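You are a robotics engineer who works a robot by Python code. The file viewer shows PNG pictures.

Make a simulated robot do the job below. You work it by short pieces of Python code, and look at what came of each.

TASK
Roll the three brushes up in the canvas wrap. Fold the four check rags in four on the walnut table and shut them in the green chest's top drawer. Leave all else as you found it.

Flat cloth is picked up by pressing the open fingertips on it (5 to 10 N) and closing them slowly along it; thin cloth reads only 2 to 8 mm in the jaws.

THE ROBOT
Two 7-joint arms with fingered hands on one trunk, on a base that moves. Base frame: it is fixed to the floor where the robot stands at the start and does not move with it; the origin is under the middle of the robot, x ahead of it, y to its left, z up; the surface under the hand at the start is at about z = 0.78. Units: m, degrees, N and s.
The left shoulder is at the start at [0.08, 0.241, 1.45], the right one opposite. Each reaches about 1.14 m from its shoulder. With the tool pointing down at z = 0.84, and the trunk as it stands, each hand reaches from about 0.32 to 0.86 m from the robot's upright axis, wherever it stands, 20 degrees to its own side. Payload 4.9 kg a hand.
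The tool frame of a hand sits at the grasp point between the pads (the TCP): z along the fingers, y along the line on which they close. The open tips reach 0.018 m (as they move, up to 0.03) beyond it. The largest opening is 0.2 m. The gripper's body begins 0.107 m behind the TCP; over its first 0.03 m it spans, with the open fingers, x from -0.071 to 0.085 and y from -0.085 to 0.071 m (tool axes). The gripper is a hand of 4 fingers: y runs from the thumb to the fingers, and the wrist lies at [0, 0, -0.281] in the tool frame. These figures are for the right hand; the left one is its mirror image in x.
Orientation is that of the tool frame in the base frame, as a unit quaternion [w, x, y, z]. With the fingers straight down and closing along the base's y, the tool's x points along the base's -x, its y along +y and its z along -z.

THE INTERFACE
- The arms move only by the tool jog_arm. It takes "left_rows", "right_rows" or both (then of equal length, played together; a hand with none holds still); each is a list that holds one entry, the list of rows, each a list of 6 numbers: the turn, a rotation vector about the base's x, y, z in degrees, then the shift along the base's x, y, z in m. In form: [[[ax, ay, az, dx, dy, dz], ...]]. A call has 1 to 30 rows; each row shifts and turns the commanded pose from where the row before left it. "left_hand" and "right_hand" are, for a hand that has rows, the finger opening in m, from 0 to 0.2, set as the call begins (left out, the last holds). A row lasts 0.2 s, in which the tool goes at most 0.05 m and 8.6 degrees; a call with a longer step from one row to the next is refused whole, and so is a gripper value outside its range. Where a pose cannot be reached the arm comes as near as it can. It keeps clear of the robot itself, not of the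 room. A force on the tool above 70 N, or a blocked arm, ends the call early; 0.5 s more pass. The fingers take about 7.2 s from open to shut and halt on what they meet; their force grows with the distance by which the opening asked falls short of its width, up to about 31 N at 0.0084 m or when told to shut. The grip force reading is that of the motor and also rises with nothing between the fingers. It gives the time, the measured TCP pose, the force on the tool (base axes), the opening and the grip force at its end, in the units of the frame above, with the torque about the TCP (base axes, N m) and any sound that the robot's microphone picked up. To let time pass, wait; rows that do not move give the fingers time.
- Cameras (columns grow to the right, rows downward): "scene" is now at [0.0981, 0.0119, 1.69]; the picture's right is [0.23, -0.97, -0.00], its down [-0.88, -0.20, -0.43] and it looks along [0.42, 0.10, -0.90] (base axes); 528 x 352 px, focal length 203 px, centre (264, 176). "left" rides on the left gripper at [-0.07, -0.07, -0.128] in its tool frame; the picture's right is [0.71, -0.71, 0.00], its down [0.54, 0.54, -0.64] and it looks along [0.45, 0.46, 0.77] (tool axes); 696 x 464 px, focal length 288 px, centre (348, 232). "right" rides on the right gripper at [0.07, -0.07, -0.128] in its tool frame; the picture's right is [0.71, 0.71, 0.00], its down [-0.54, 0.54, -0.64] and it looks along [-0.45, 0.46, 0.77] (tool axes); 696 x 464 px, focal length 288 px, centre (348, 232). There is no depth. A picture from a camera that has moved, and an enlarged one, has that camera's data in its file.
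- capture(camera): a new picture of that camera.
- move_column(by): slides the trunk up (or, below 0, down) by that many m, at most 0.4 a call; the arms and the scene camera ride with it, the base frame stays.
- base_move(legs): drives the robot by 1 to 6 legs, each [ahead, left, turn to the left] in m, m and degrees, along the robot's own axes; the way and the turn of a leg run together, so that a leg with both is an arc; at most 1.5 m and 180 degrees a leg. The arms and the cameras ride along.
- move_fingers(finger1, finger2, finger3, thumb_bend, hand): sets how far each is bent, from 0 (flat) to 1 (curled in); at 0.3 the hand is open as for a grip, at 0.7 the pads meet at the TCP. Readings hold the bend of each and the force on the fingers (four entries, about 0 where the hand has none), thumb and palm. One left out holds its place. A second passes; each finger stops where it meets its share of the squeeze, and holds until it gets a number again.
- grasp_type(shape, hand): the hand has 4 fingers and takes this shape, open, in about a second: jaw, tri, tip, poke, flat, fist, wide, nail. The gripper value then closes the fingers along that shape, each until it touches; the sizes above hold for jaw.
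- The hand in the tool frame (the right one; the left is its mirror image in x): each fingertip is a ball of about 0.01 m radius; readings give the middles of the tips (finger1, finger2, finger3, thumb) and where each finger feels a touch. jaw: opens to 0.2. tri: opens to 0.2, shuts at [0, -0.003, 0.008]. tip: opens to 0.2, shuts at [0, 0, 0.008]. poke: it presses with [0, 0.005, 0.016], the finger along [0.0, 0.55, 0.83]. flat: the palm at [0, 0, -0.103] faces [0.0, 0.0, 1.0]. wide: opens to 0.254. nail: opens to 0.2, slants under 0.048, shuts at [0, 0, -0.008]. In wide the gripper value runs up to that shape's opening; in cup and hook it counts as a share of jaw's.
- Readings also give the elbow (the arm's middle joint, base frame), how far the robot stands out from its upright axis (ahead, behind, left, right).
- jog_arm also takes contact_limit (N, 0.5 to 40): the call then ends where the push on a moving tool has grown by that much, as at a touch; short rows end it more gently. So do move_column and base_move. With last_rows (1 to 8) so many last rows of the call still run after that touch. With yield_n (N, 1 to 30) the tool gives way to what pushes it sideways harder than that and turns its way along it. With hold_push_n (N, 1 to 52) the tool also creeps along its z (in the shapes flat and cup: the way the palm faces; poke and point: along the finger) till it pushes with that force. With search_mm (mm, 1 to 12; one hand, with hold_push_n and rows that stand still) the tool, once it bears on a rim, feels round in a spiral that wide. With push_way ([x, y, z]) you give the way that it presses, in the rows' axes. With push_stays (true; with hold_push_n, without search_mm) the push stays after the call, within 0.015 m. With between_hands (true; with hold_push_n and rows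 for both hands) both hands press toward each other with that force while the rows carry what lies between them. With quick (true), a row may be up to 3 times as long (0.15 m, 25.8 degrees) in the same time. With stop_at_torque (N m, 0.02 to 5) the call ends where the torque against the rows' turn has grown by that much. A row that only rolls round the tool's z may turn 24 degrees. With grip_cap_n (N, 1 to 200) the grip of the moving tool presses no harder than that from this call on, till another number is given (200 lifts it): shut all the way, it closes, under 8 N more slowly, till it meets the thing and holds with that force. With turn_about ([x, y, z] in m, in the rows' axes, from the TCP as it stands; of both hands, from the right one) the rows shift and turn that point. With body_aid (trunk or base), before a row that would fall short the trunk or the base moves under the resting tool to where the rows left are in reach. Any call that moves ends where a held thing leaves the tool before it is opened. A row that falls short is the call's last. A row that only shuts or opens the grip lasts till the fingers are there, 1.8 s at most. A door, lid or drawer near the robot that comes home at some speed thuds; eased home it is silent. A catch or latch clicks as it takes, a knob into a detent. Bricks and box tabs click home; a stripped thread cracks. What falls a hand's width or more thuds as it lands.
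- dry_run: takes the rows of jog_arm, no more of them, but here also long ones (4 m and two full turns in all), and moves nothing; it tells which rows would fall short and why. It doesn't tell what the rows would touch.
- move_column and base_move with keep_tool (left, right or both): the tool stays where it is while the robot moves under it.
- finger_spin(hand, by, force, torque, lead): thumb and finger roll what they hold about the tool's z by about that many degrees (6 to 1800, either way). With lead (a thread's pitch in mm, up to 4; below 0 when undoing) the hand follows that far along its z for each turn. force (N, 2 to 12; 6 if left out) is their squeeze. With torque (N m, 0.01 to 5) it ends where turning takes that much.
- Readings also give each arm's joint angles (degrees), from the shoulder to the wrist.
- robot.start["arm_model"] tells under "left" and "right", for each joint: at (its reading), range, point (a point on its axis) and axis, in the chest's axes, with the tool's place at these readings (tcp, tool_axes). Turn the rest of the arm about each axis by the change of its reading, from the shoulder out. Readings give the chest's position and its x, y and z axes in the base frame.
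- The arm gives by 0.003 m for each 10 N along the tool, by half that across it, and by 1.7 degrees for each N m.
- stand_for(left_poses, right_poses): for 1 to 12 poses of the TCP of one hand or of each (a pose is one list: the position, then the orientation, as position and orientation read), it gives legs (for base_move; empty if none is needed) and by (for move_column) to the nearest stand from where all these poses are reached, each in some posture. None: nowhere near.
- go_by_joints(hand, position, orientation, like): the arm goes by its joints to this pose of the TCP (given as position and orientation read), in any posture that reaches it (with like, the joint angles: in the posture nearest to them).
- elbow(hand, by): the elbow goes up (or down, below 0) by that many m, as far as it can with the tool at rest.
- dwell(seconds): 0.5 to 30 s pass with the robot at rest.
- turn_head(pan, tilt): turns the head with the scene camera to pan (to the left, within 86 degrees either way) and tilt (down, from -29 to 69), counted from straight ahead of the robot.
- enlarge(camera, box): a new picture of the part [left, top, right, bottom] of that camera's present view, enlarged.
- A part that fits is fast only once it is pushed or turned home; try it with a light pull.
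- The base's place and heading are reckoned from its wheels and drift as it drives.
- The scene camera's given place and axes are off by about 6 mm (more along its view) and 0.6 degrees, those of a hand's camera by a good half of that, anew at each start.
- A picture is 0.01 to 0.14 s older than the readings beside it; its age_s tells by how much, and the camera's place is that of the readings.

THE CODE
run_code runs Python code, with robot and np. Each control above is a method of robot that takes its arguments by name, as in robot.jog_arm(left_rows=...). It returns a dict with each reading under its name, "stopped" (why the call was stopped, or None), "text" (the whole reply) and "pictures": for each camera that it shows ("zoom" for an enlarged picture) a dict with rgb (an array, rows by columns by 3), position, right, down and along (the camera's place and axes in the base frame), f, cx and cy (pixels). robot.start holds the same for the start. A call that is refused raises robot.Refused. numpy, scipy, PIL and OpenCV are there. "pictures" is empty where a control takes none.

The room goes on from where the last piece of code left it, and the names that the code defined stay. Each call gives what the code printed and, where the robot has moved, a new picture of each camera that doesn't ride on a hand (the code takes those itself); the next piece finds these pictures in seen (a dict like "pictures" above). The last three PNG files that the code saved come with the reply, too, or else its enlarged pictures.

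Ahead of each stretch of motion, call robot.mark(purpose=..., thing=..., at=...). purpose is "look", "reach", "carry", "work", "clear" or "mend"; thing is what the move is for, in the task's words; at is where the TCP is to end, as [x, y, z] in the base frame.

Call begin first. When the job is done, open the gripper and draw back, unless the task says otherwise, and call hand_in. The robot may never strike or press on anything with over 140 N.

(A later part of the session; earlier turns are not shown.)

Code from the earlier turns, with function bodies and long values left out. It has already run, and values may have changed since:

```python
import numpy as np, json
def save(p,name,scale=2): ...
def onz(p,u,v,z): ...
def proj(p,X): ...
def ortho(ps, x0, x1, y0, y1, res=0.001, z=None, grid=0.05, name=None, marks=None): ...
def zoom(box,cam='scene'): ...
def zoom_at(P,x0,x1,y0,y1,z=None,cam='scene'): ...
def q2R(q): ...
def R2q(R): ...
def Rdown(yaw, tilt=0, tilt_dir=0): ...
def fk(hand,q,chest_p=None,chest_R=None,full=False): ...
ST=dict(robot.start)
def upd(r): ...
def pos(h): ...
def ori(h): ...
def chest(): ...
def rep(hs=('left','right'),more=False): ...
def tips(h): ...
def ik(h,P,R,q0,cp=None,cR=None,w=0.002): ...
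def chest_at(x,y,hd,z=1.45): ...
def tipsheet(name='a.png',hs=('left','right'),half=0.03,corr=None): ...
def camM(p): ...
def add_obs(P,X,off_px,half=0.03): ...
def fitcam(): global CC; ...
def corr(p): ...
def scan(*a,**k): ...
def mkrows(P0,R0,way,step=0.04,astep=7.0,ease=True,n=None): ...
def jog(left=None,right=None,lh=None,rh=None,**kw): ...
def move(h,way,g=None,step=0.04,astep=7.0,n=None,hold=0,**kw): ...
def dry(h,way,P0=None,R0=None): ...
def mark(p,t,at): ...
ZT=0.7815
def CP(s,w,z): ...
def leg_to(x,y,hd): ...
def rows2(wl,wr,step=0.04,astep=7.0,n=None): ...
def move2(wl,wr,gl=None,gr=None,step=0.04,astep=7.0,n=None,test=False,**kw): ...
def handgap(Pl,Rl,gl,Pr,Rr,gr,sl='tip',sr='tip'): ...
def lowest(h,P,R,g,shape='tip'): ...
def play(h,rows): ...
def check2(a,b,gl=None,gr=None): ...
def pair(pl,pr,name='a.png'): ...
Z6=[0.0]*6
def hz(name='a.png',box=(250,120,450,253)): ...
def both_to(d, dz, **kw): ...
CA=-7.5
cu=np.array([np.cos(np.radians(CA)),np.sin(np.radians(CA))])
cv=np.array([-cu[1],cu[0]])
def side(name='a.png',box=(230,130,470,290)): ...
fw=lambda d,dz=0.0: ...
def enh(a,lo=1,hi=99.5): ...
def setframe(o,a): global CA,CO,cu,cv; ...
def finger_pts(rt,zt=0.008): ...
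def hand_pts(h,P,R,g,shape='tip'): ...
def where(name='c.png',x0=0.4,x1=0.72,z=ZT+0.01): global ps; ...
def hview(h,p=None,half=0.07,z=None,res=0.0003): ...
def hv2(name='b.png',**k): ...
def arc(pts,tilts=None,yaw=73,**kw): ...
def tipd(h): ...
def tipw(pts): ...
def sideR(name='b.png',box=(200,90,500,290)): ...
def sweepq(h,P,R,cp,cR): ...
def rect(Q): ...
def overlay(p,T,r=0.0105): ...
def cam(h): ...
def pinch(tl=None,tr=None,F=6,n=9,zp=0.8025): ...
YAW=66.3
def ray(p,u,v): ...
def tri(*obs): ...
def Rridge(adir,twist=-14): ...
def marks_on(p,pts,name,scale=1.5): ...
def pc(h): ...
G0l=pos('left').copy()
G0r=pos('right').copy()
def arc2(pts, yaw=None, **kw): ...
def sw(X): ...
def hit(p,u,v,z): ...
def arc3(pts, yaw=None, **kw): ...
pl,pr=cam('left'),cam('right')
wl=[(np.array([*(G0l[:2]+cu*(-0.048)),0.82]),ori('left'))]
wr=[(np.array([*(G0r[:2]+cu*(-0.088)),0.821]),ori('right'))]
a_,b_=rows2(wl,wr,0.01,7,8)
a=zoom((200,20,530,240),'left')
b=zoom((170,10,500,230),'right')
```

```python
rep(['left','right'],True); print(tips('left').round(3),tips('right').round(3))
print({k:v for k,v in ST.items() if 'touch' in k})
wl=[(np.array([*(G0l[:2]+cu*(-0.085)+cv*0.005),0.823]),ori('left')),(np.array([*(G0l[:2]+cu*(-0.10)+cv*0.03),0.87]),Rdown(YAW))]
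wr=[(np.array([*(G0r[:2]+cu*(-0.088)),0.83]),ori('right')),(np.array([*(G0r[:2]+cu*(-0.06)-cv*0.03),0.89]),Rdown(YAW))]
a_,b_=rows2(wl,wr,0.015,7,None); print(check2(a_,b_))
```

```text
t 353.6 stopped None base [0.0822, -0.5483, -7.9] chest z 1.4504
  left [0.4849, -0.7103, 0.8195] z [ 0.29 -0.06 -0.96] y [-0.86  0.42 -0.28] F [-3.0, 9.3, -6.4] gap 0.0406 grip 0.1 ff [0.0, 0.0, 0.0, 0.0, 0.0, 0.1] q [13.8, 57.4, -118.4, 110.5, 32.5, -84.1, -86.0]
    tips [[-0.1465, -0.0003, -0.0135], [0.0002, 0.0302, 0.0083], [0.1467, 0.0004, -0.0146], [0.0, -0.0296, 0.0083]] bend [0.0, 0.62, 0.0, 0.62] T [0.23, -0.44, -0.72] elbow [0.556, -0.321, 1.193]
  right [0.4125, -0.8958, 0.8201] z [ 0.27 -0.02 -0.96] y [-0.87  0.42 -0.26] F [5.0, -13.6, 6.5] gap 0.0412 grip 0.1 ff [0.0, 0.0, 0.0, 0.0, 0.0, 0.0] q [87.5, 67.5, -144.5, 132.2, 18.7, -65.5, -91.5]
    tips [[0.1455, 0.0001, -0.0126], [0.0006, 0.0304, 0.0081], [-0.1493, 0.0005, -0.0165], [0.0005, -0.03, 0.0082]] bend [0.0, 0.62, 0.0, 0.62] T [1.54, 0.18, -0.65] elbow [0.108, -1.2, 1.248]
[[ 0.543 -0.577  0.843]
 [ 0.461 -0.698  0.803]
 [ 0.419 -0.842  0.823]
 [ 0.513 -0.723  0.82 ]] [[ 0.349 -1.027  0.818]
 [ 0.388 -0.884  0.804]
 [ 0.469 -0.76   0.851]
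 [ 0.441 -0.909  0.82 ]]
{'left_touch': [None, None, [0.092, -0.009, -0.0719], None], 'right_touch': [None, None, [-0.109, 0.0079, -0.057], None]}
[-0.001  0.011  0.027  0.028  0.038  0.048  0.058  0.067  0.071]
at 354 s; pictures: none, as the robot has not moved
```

```python
mark('clear','red check rag',list(wl[-1][0]))
move2(wl,wr,step=0.015)
rep(['left','right'],True)
hv2('c.png',half=0.2,res=0.0006)
pl,pr=cam('left'),cam('right')
pair(pl,pr,'b.png')
```

```text
t 355.9 stopped None base [0.0822, -0.5483, -7.9] chest z 1.4495
  left [0.4402, -0.6776, 0.8729] z [-0.01  0.01 -1.  ] y [-0.93  0.37  0.02] F [1.2, -2.9, 0.0] gap 0.0406 grip 0.0 ff [0.1, 0.2, 0.0, 0.0, 0.0, 0.0] q [19.9, 57.9, -111.5, 116.1, 52.9, -87.6, -90.6]
    tips [[-0.1465, -0.0003, -0.0135], [0.0002, 0.0302, 0.0083], [0.1464, 0.0002, -0.0128], [0.0, -0.0296, 0.0083]] bend [0.0, 0.62, 0.0, 0.62] T [0.49, 0.24, 0.09] elbow [0.559, -0.283, 1.199]
  right [0.4324, -0.9233, 0.8886] z [-0.   -0.02 -1.  ] y [-0.93  0.37 -0.01] F [-0.7, -0.9, -1.3] gap 0.0412 grip 0.0 ff [0.1, 0.0, 0.0, 0.1, 0.0, 0.1] q [77.3, 75.7, -128.5, 131.6, 51.3, -74.5, -100.6]
    tips [[0.1455, 0.0001, -0.0126], [0.0006, 0.0304, 0.0081], [-0.1457, -0.0009, -0.0131], [0.0005, -0.03, 0.0082]] bend [0.0, 0.62, 0.0, 0.62] T [0.13, -0.07, -0.09] elbow [0.191, -1.222, 1.314]
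at 356 s; pictures: scene, c.png, b.png
```

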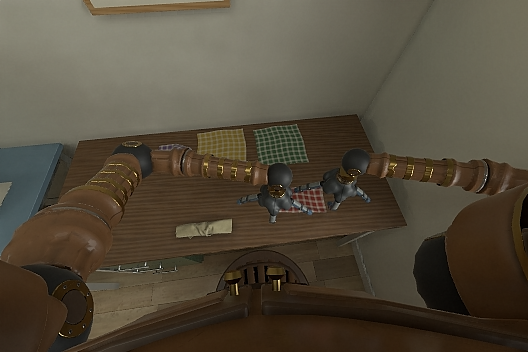

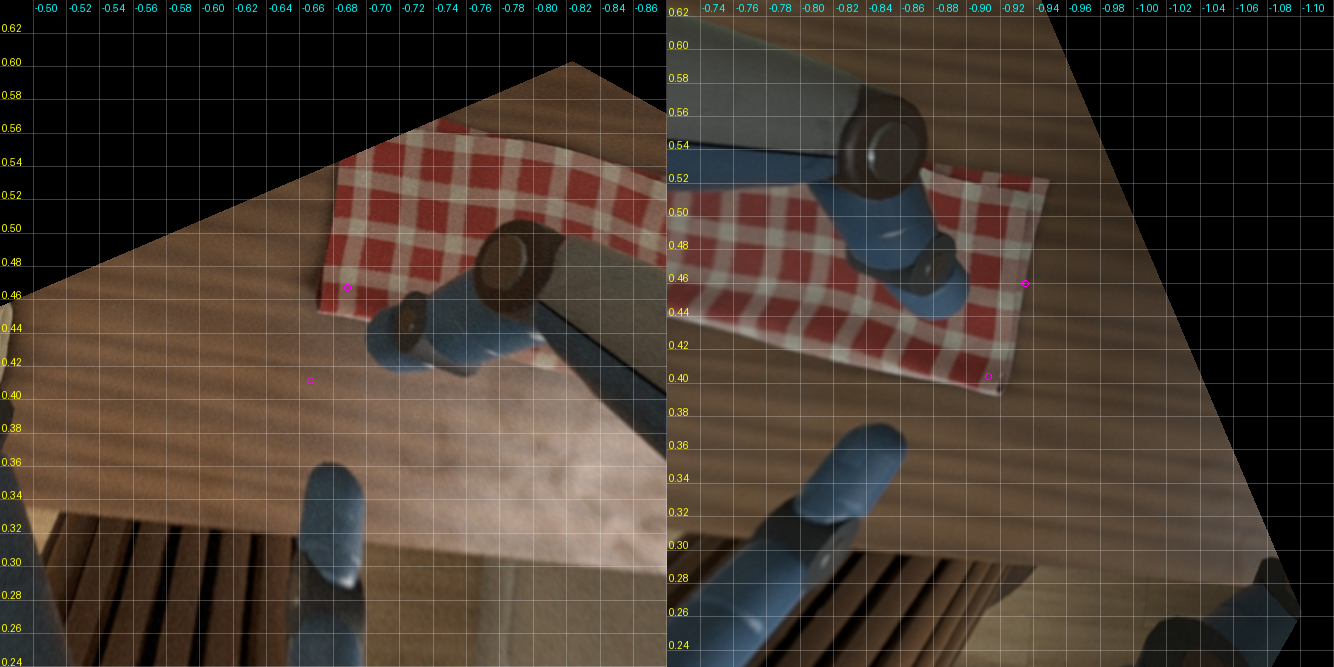

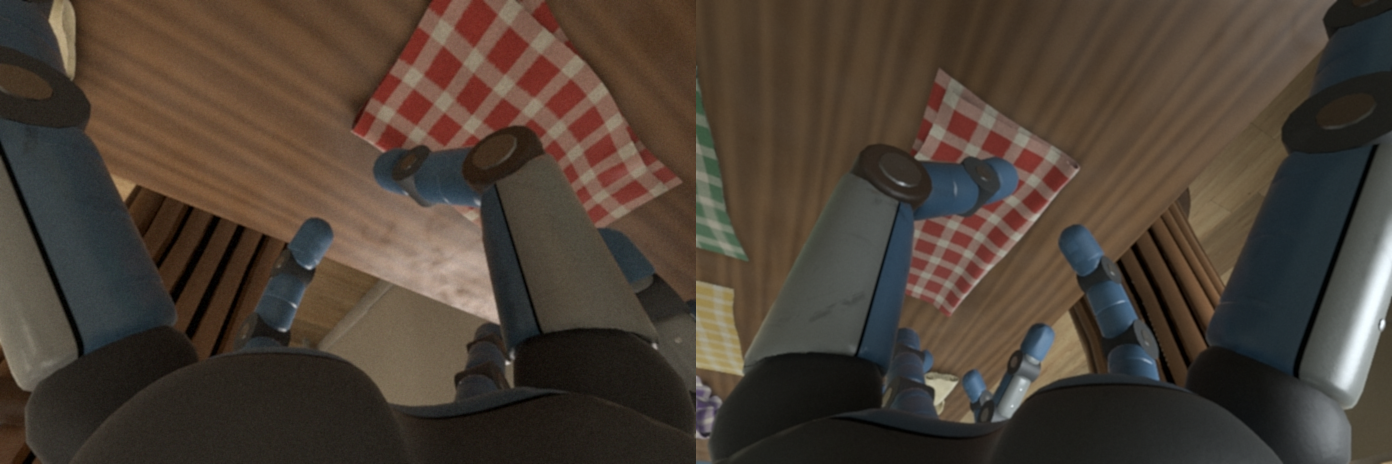

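```python
def safe2(wl,wr,gl=None,gr=None,step=0.04,astep=7.0,n=None,minc=0.008,**kw):
    a,b=rows2(wl,wr,step,astep,n); c=check2(a,b,gl,gr)
    t=robot.dry_run(left_rows=[a[:30]],right_rows=[b[:30]])['text']
    if c.min()<minc or not t.startswith('every row'):
        print('NOT MOVED',c,t[:500]); return None
    return jog(left=a,right=b,lh=gl,rh=gr,**kw)
A2=-11.0
C2=np.array([0.491,-0.807])
wl=[(np.array([0.47,-0.73,0.885]),Rdown(30)),(np.array([*C2,0.835]),Rdown(A2))]
wr=[(np.array([0.56,-0.99,0.92]),Rdown(70)),(np.array([0.78,-0.95,0.92]),Rdown(73))]
a_,b_=rows2(wl,wr,0.035,7.5,None); print(len(a_),check2(a_,b_,0.06,0.05))
print(move2(wl,wr,step=0.035,astep=7.5,test=True)[:500])
```

```text
13 [0.063 0.06  0.064 0.076 0.096 0.108 0.102 0.107 0.106 0.1   0.11  0.128
 0.134]
every row is in reach
left fingertips at the last pose, as now bent (base frame): [[0.634, -0.836, 0.848], [0.496, -0.778, 0.827], [0.347, -0.779, 0.848], [0.485, -0.837, 0.827]]
right fingertips at the last pose, as now bent (base frame): [[0.737, -1.09, 0.933], [0.751, -0.941, 0.912], [0.823, -0.81, 0.933], [0.809, -0.959, 0.912]]
at 356 s; pictures: scene
```

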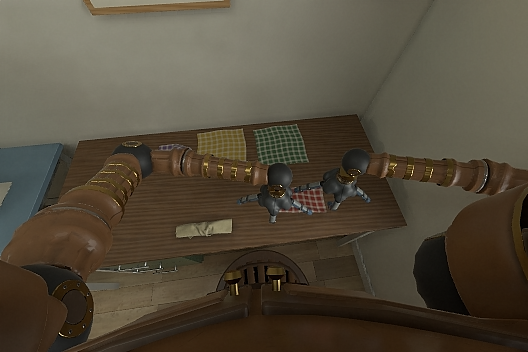

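```python
wr=[(np.array([0.60,-0.95,0.91]),Rdown(70)),(np.array([0.79,-0.93,0.91]),Rdown(73))]
mark('reach','red check rag',[*C2,0.802])
safe2(wl,wr,gl=0.06,gr=0.05,step=0.035,astep=7.5)
rep(['left','right'],True)
pl,pr=cam('left'),cam('right')
pair(pl,pr,'b.png')
ps=scan(0.36,0.64,-1.0,-0.62,0.15)
tp=tips('left')
im1=ortho(ps,0.36,0.64,-1.0,-0.62,res=0.0006,name='a.png',marks=[tp[1],tp[3]],z=ZT+0.005,grid=0.02)
ortho(pl,0.36,0.64,-1.0,-0.62,res=0.0006,name='c.png',marks=[tp[1],tp[3]],z=ZT+0.005,grid=0.02)
```

```text
t 359.1 stopped None base [0.0822, -0.5483, -7.9] chest z 1.4492
  left [0.4908, -0.8073, 0.8344] z [-0.  0. -1.] y [ 0.2   0.98 -0.  ] F [0.2, -0.2, 1.0] gap 0.0589 grip 0.0 ff [0.0, 0.1, 0.0, 0.0, 0.0, 0.0] q [-2.1, 68.1, -111.6, 92.2, 65.7, -70.9, -170.7]
    tips [[-0.146, 0.0002, -0.0144], [0.0002, 0.0395, 0.0083], [0.1464, 0.0002, -0.0128], [-0.0001, -0.0398, 0.0075]] bend [0.0, 0.58, 0.0, 0.58] T [0.0, 0.09, 0.2] elbow [0.585, -0.431, 1.269]
  right [0.7898, -0.9301, 0.9097] z [ 0.01  0.   -1.  ] y [-0.96  0.3  -0.01] F [-0.8, -1.4, -2.0] gap 0.0508 grip 0.1 ff [0.0, 0.0, 0.0, 0.0, 0.0, 0.0] q [42.1, 74.7, -104.2, 78.4, 76.9, -72.9, -130.5]
    tips [[0.1455, 0.0001, -0.0126], [0.0002, 0.0354, 0.008], [-0.1457, -0.0009, -0.0131], [0.0003, -0.0352, 0.0086]] bend [0.0, 0.6, 0.0, 0.6] T [0.09, -0.26, 0.15] elbow [0.428, -1.102, 1.321]
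at 359 s; pictures: scene, b.png, a.png, c.png
```

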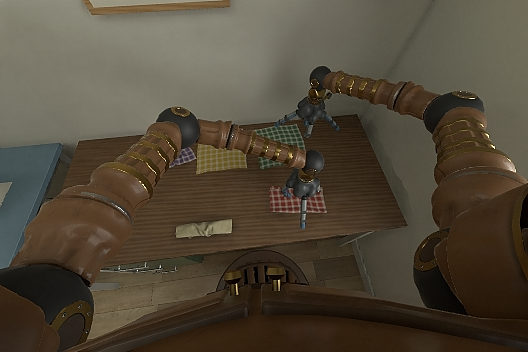

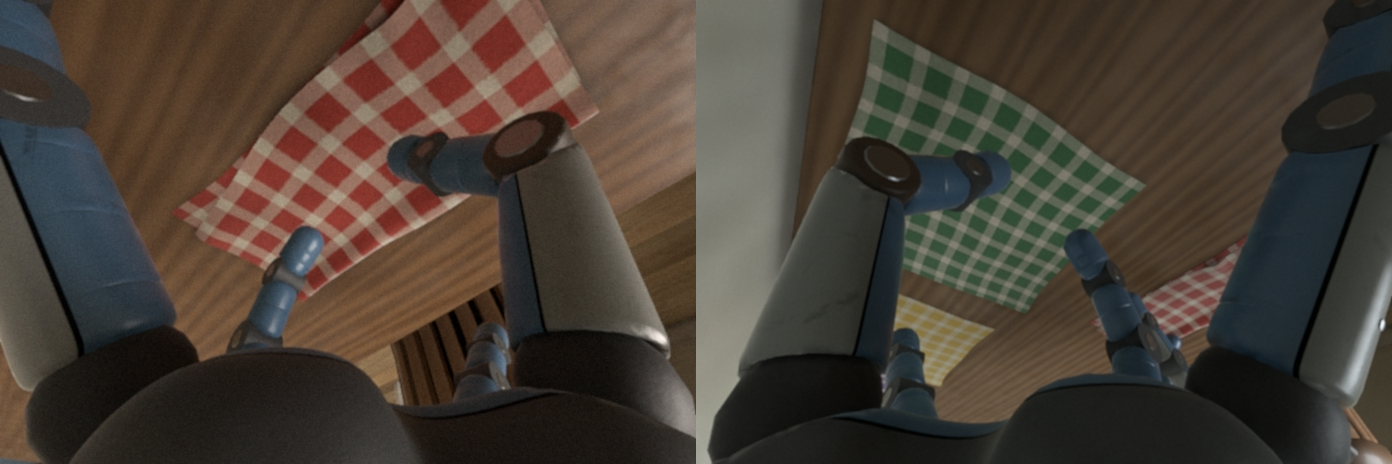

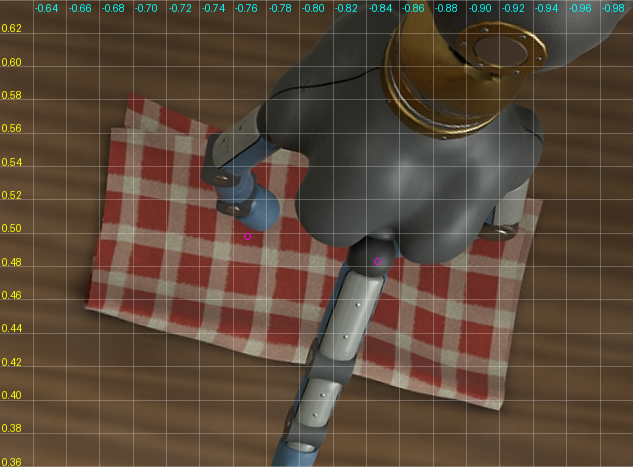

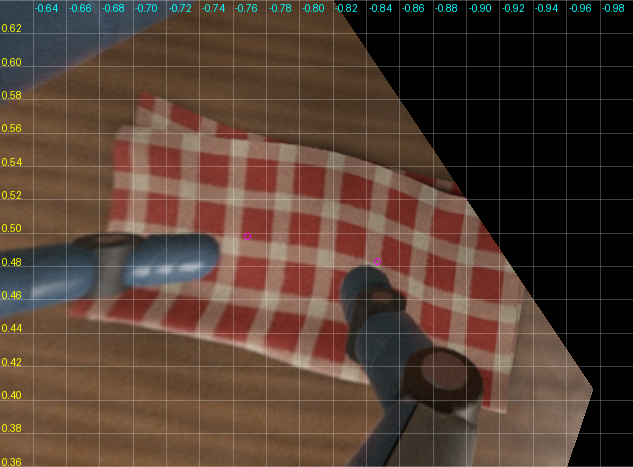

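```python
setframe(C2,A2+90)   # cu along the long side, toward +y
def path1(G,pts,yaw): return [(np.array([*(G[:2]+cu*d),z]),Rdown(yaw,-t,CA)) for d,z,t in pts]
C2=np.array([0.491,-0.808])
print(dry('left',path1(C2,[(0,0.80,0),(0,0.93,0),(0.04,0.89,10),(0.12,0.82,22)],A2))[:200])
pinch(tl=C2,F=7,n=10,zp=0.806)
mark('work','red check rag',[*C2,0.935])
move('left',path1(C2,[(0,0.83,0)],A2),step=0.01)
print(tipd('left'),ST['left_grip_force'] if 'left_grip_force' in ST else '')
rep(['left'])
pl,pr=cam('left'),cam('right')
pair(pl,pr,'b.png')
zs=zoom((260,165,350,225),'scene'); save(zs,'c.png',2)
```

```text
every row is in reach
left fingertips at the last pose, as now bent (base frame): [[0.658, -0.713, 0.834], [0.52, -0.658, 0.798], [0.371, -0.658, 0.832], [0.506, -0.729, 0.828]]
pressed [('left', 0.8029, 2.1)]
shut [('left', 0.7993, 6.7, 0.0115, 30.3)]
0.0156 
t 367.2 stopped None base [0.0822, -0.5483, -7.9] chest z 1.4489
  left [0.491, -0.8079, 0.8276] z [-0.  0. -1.] y [ 0.2   0.98 -0.  ] F [1.3, -1.0, -0.2] gap 0.0006 grip 3.3 ff [0.0, 0.0, 0.0, 0.0, 0.1, 0.0] q [-2.4, 68.0, -112.1, 91.4, 65.7, -70.1, -170.7]
at 367 s; pictures: scene, b.png, c.png
```

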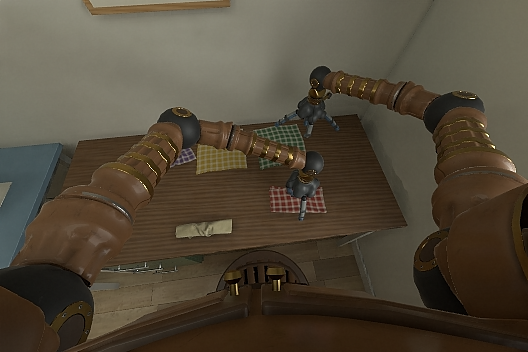

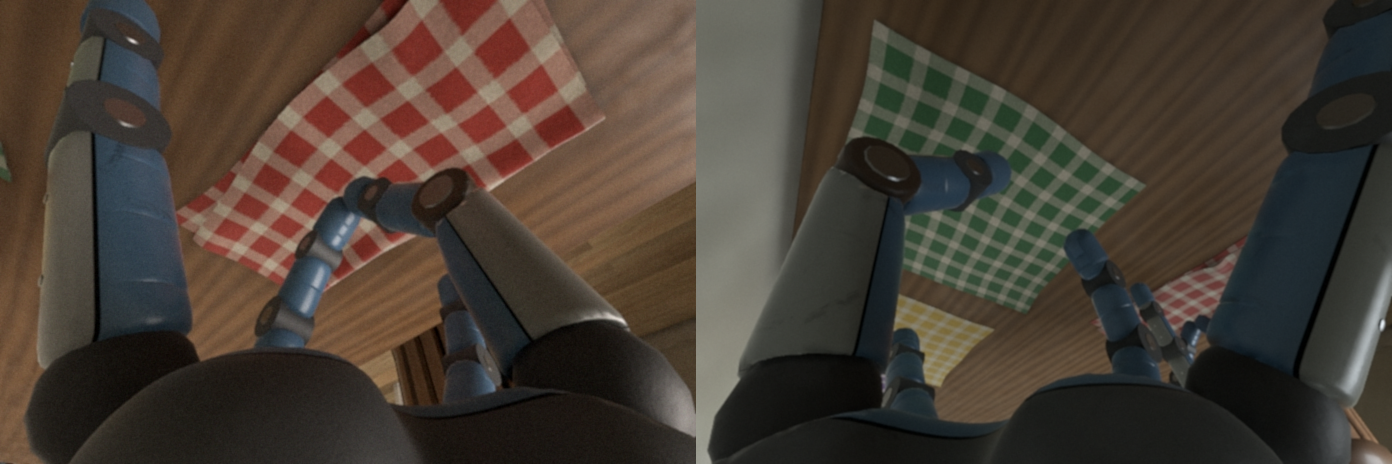

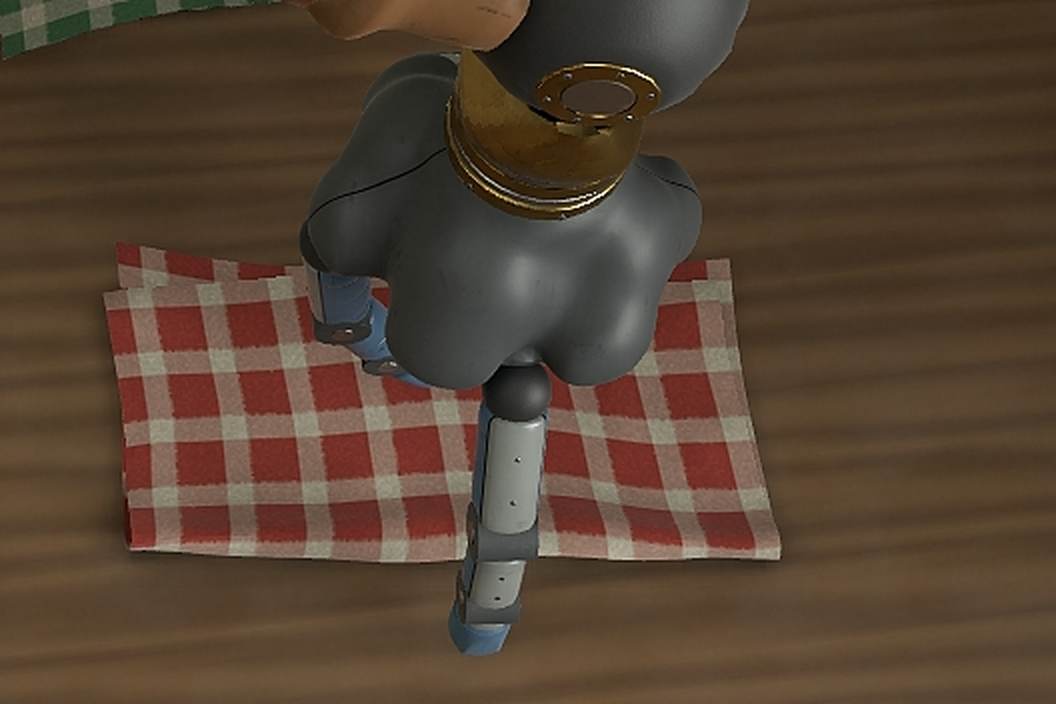

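```python
def press(H,F,maxn=4):
    for i in range(maxn):
        jog(**{h:[Z6]*3 for h in H},hold_push_n=F)
        f=[ST[h+'_contact_force'][2] for h in H]
        if min(f)>F-2: break
    print('pressed',[(h,ST[h+'_position'][2],ST[h+'_contact_force'][2]) for h in H],i)
def shut(H,F,n=10):
    jog(**{h:[Z6]*n for h in H},**{('lh' if h=='left' else 'rh'):0.0 for h in H},hold_push_n=F)
    print('shut',[(h,ST[h+'_position'][2],ST[h+'_contact_force'][2],tipd(h),ST[h+'_finger_force']) for h in H])
mark('mend','red check rag',[*C2,0.80])
move('left',[(np.array([*C2,0.812]),Rdown(A2))],g=0.06,n=11)
move('left',[(np.array([*C2,0.801]),Rdown(A2))],n=3)
press(['left'],8)
rep(['left'],True)
a=zoom((200,90,500,290),'left')
jog(left=[Z6]*4,lh=0.035,hold_push_n=8); rep(['left'],True)
b=zoom((200,90,500,290),'left'); pair(a,b,'a.png')
zs=zoom((260,165,350,225),'scene'); save(zs,'c.png',2)
```

```text
pressed [('left', 0.8003, 6.6)] 0
t 372.3 stopped None base [0.0822, -0.5483, -7.9] chest z 1.449
  left [0.4903, -0.8076, 0.8003] z [ 0.  0. -1.] y [0.19 0.98 0.  ] F [-0.3, -1.5, 6.6] gap 0.0605 grip 0.0 ff [0.1, 0.0, 0.0, 0.0, 0.1, 0.0] q [-3.1, 65.9, -113.0, 88.5, 64.3, -68.4, -171.6]
    tips [[-0.1445, -0.0002, -0.0107], [-0.0001, 0.0387, 0.0084], [0.1464, -0.0004, -0.0132], [-0.0006, -0.0407, 0.0075]] bend [0.0, 0.58, 0.0, 0.58] T [0.22, -0.06, 0.08] elbow [0.575, -0.436, 1.252]
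t 375.0 stopped None base [0.0822, -0.5483, -7.9] chest z 1.449
  left [0.4901, -0.8085, 0.798] z [-0. -0. -1.] y [ 0.19  0.98 -0.  ] F [-2.5, -1.7, 8.7] gap 0.0109 grip 0.4 ff [0.0, 0.0, 0.0, 0.0, 0.0, 0.0] q [-3.1, 65.6, -113.0, 88.2, 64.1, -68.1, -171.7]
    tips [[-0.141, 0.0004, -0.0088], [0.0002, 0.0101, 0.0052], [0.1427, 0.0008, -0.0091], [0.0, -0.0103, 0.0062]] bend [0.0, 0.71, 0.0, 0.68] T [0.22, -0.49, 0.28] elbow [0.574, -0.436, 1.25]
at 375 s; pictures: scene, a.png, c.png
```

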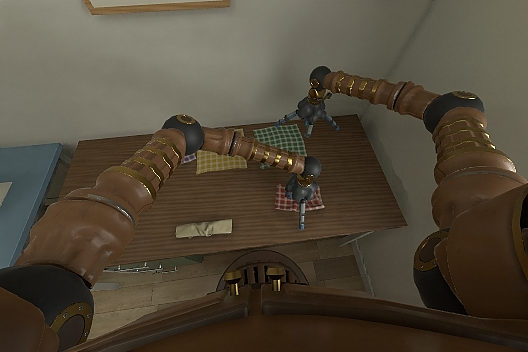

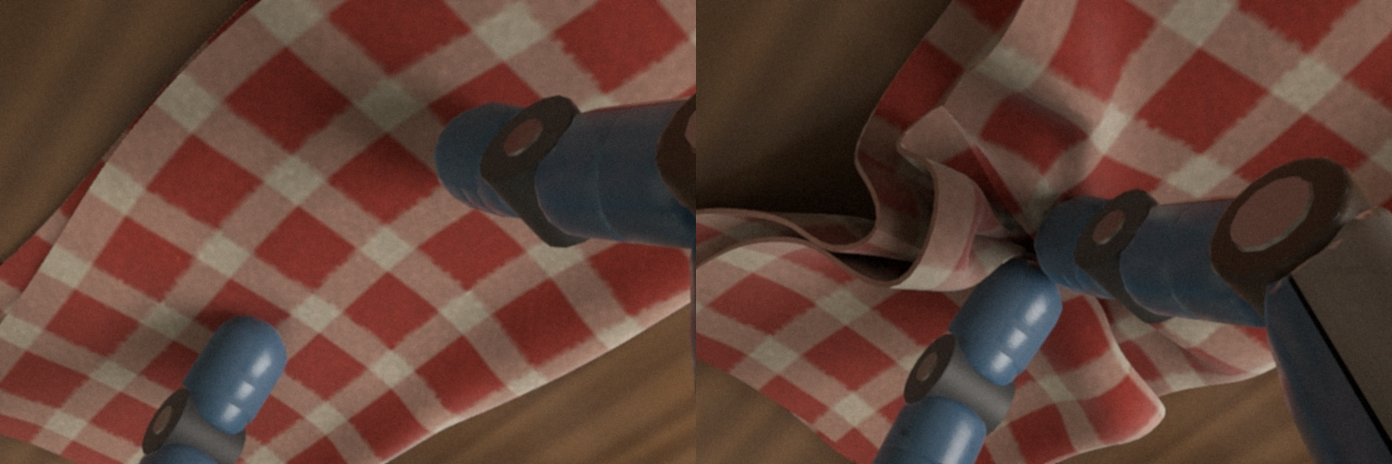

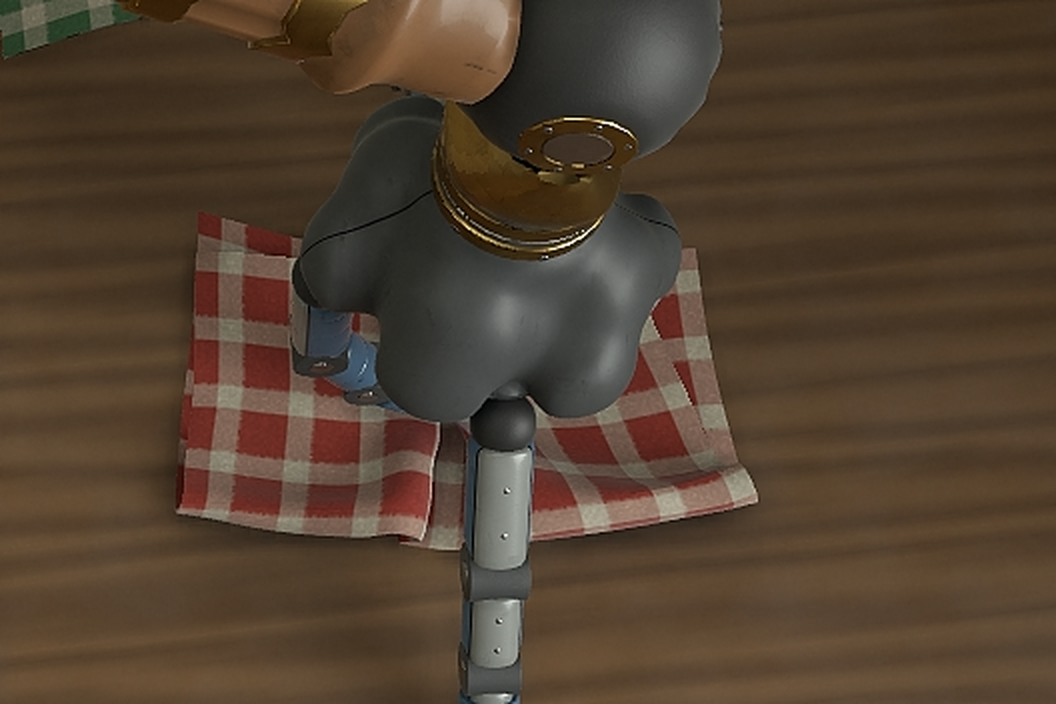

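```python
shut(['left'],8,n=4)
a=zoom((250,130,450,263),'left')
mark('work','red check rag',[*C2,0.935])
move('left',path1(C2,[(0,0.822,0)],A2),step=0.008)
rep(['left'],True); print(tipd('left'))
b=zoom((200,90,500,290),'left'); pair(a,b,'a.png')
zs=zoom((260,165,350,225),'scene'); save(zs,'c.png',2)
```

```text
shut [('left', 0.7965, 7.0, 0.0122, 31.2)]
STOP stopped in row 5 (left hand): the held thing left the tool; the commanded pose is now the measured one
t 378.7 stopped stopped in row 5 (left hand): the held thing left the tool; the commanded pose is now the measured one base [0.0822, -0.5483, -7.9] chest z 1.4489
  left [0.492, -0.8075, 0.8157] z [-0. -0. -1.] y [ 0.19  0.98 -0.  ] F [0.0, -1.9, 1.2] gap 0.0028 grip 0.1 ff [0.0, 0.0, 0.1, 0.0, 0.0, 0.0] q [-2.4, 66.8, -112.3, 90.2, 64.7, -69.6, -171.2]
    tips [[-0.1443, -0.0003, -0.0105], [0.0003, 0.0103, 0.0069], [0.1432, 0.0003, -0.0113], [-0.0001, -0.0104, 0.0077]] bend [0.0, 0.7, 0.0, 0.69] T [0.2, -0.12, 0.28] elbow [0.58, -0.432, 1.259]
0.0207
at 379 s; pictures: scene, a.png, c.png
```

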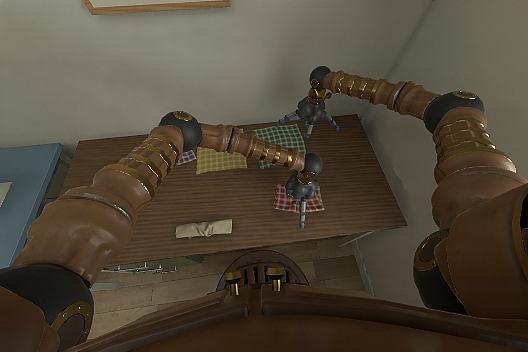

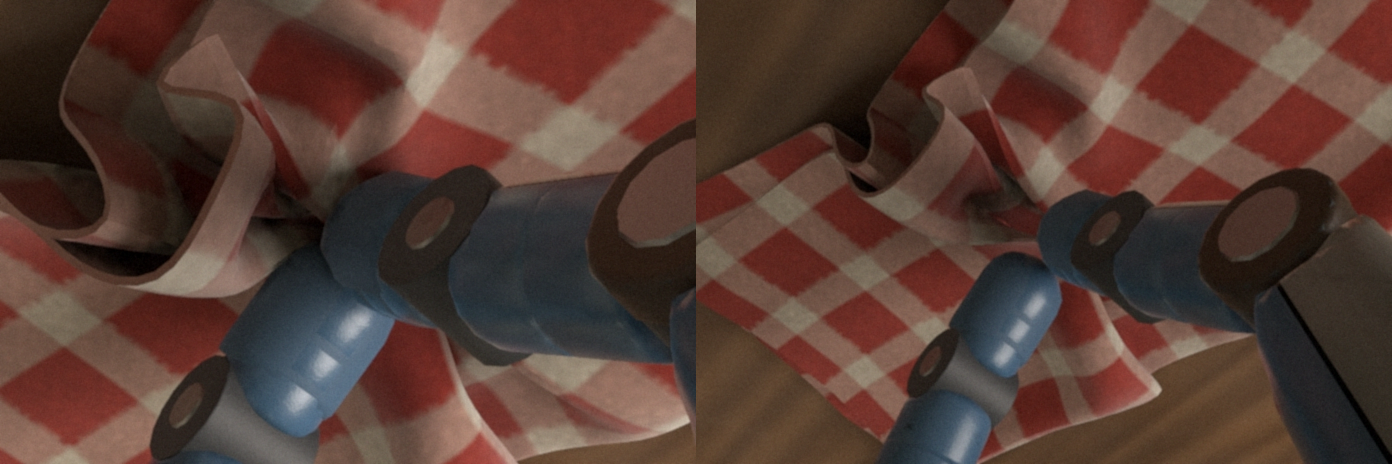

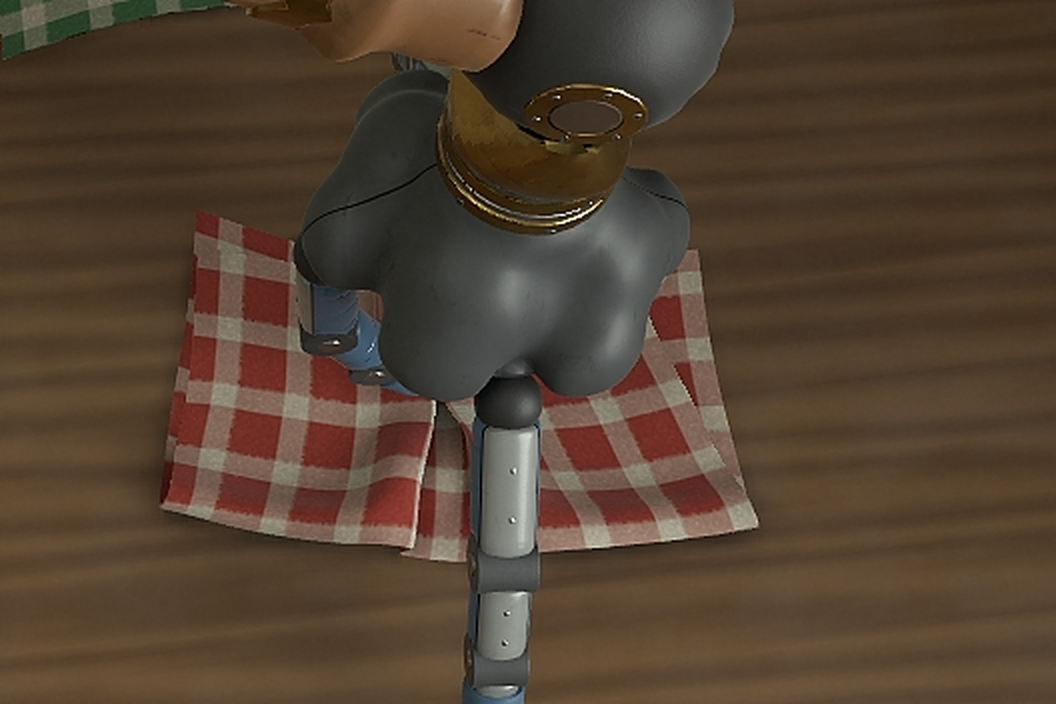

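```python
mark('mend','red check rag',[*C2,0.84])
move('left',[(np.array([*C2,0.842]),Rdown(A2))],g=0.055,n=9)
pl=cam('left')
b=zoom((170,60,530,300),'left'); save(b,'a.png',1.5)
tp=tips('left')
ortho(pl,0.38,0.62,-0.96,-0.66,res=0.0004,name='b.png',marks=[tp[1],tp[3]],z=ZT+0.005,grid=0.02)
ps=scan(0.36,0.64,-1.0,-0.62,0.15)
ortho(ps,0.38,0.62,-0.96,-0.66,res=0.0004,name='c.png',marks=[tp[1],tp[3]],z=ZT+0.005,grid=0.02)
```

```text
at 381 s; pictures: scene, a.png, b.png, c.png
```

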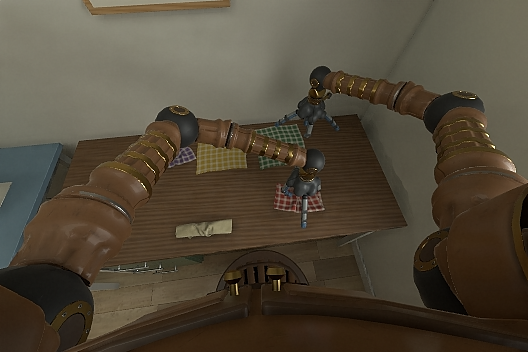

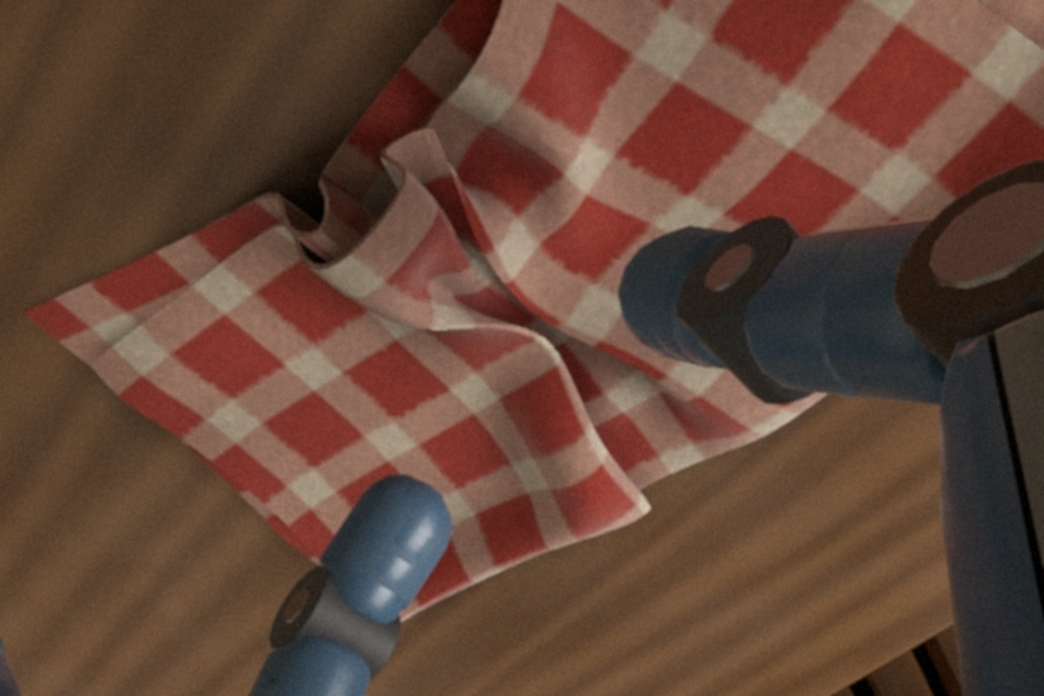

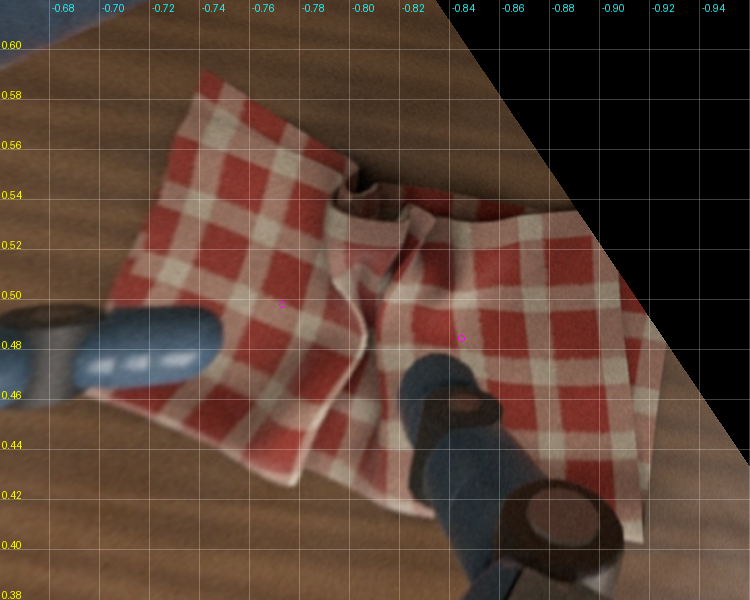

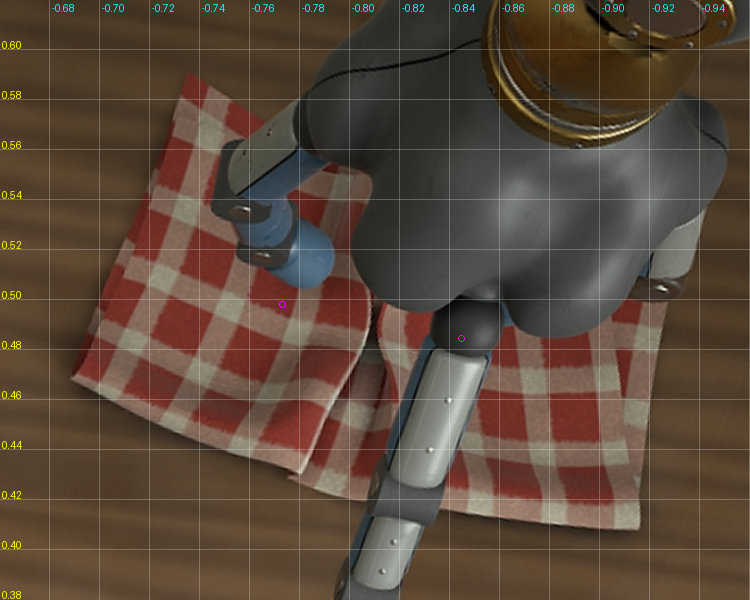

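```python
C3=np.array([0.503,-0.811])
mark('mend','red check rag',[*C3,0.80])
move('left',[(np.array([*C3,0.801]),Rdown(A2))],step=0.012)
press(['left'],6)
jog(left=[Z6]*13,lh=0.125)
rep(['left'],True)
pl=cam('left'); save(pl,'a.png',1.5)
tp=tips('left')
ps=scan(0.36,0.64,-1.0,-0.62,0.15)
ortho(ps,0.38,0.62,-0.96,-0.66,res=0.0004,name='c.png',marks=[tp[1],tp[3]],z=ZT+0.005,grid=0.02)
```

```text
pressed [('left', 0.8004, 9.3)] 0
t 387.5 stopped None base [0.0822, -0.5483, -7.9] chest z 1.4486
  left [0.5034, -0.8109, 0.8007] z [-0. -0. -1.] y [ 0.19  0.98 -0.  ] F [-0.5, -1.9, 2.6] gap 0.1252 grip 0.0 ff [0.1, 0.1, 0.0, 0.1, 0.0, 0.0] q [-4.7, 69.4, -115.9, 86.9, 68.3, -64.6, -171.7]
    tips [[-0.1454, -0.0001, -0.0132], [0.0004, 0.0724, 0.0076], [0.146, -0.0004, -0.0131], [-0.0004, -0.0716, 0.0088]] bend [0.0, 0.45, 0.0, 0.45] T [0.22, 0.01, 0.27] elbow [0.582, -0.449, 1.274]
at 388 s; pictures: scene, a.png, c.png
```

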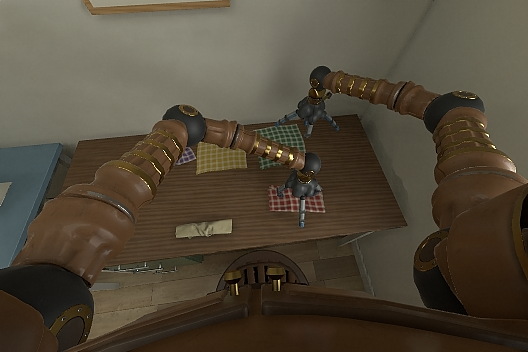

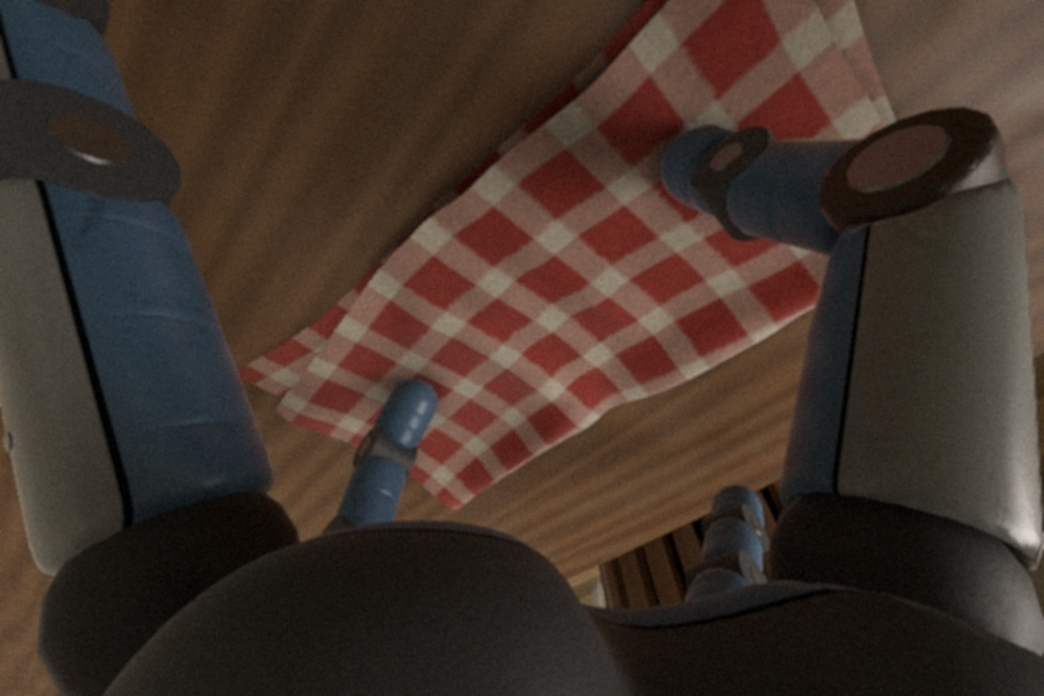

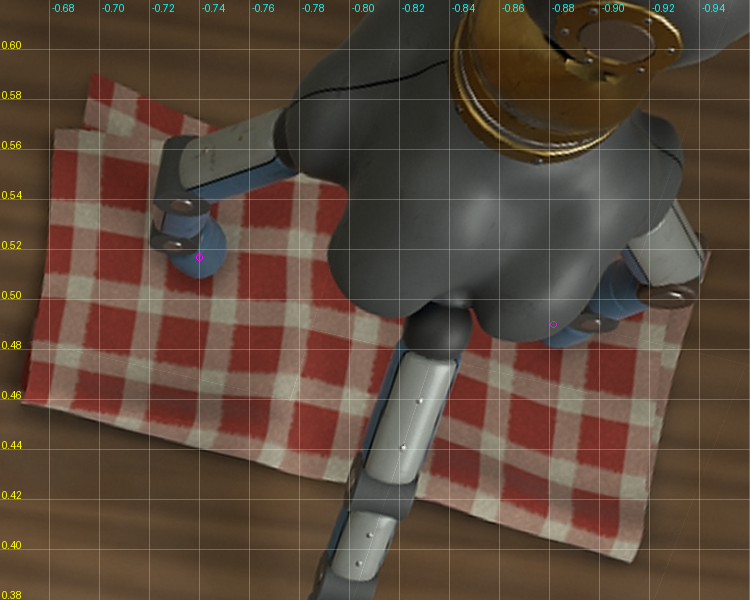

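```python
mark('work','red check rag',[*C3,0.80])
jog(left=[Z6]*7,lh=0.09)
rep(['left'],True)
pl=cam('left'); save(pl,'a.png',1.5)
tp=tips('left')
ps=scan(0.36,0.64,-1.0,-0.62,0.15)
ortho(ps,0.38,0.62,-0.96,-0.66,res=0.0004,name='c.png',marks=[tp[1],tp[3]],z=ZT+0.005,grid=0.02)
```

```text
STOP stopped in row 3 (left hand): the held thing left the tool; the commanded pose is now the measured one
t 388.9 stopped stopped in row 3 (left hand): the held thing left the tool; the commanded pose is now the measured one base [0.0822, -0.5483, -7.9] chest z 1.4486
  left [0.5033, -0.8108, 0.8006] z [-0. -0. -1.] y [ 0.19  0.98 -0.  ] F [-0.3, -1.8, 2.7] gap 0.1336 grip 0.0 ff [0.0, 0.0, 0.0, 0.0, 0.0, 0.0] q [-4.7, 69.4, -115.9, 86.9, 68.3, -64.6, -171.7]
    tips [[-0.1453, -0.0002, -0.0122], [0.0003, 0.0509, 0.0081], [0.1456, 0.0002, -0.0133], [-0.0006, -0.0531, 0.0076]] bend [0.0, 0.53, 0.0, 0.36] T [0.23, 0.02, 0.27] elbow [0.582, -0.448, 1.274]
at 389 s; pictures: scene, a.png, c.png
```

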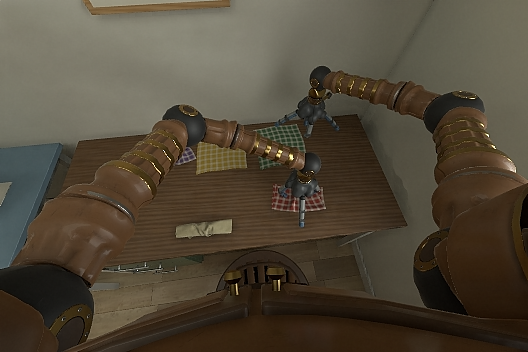

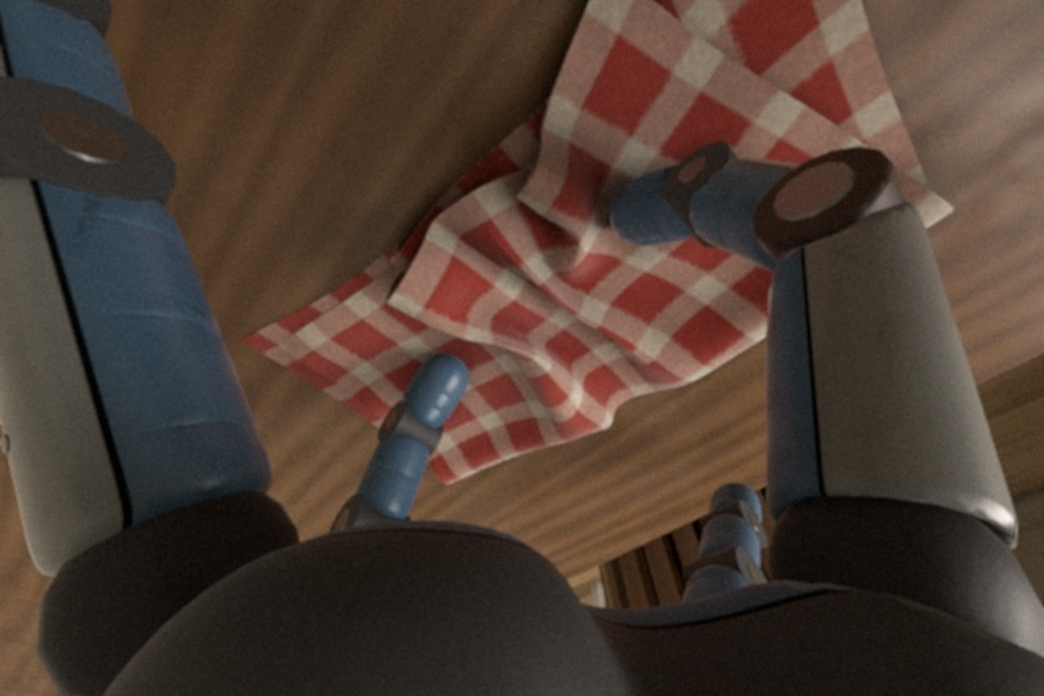

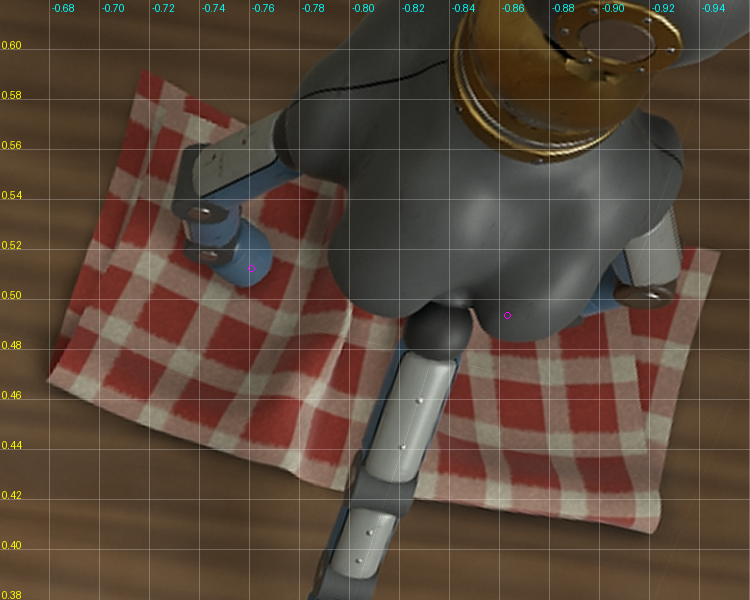

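```python
mark('mend','red check rag',[*C3,0.80])
jog(left=[Z6]*8,lh=0.135)
rep(['left'],True)
pl=cam('left'); save(pl,'a.png',1.5)
tp=tips('left')
ps=scan(0.36,0.64,-1.0,-0.62,0.15)
ortho(ps,0.38,0.62,-0.96,-0.66,res=0.0004,name='c.png',marks=[tp[1],tp[3]],z=ZT+0.005,grid=0.02)
```

```text
t 391.6 stopped None base [0.0822, -0.5483, -7.9] chest z 1.4486
  left [0.5034, -0.8108, 0.8007] z [ 0.  0. -1.] y [0.19 0.98 0.  ] F [-0.4, -1.7, 2.7] gap 0.1364 grip 0.1 ff [0.1, 0.0, 0.0, 0.1, 0.1, 0.0] q [-4.7, 69.4, -115.9, 86.9, 68.3, -64.6, -171.7]
    tips [[-0.1457, -0.0004, -0.0135], [0.0002, 0.0774, 0.0076], [0.1456, 0.0002, -0.0133], [0.0003, -0.0769, 0.0082]] bend [0.0, 0.43, 0.0, 0.43] T [0.25, -0.02, 0.27] elbow [0.5821, -0.449, 1.274]
at 392 s; pictures: scene, a.png, c.png
```

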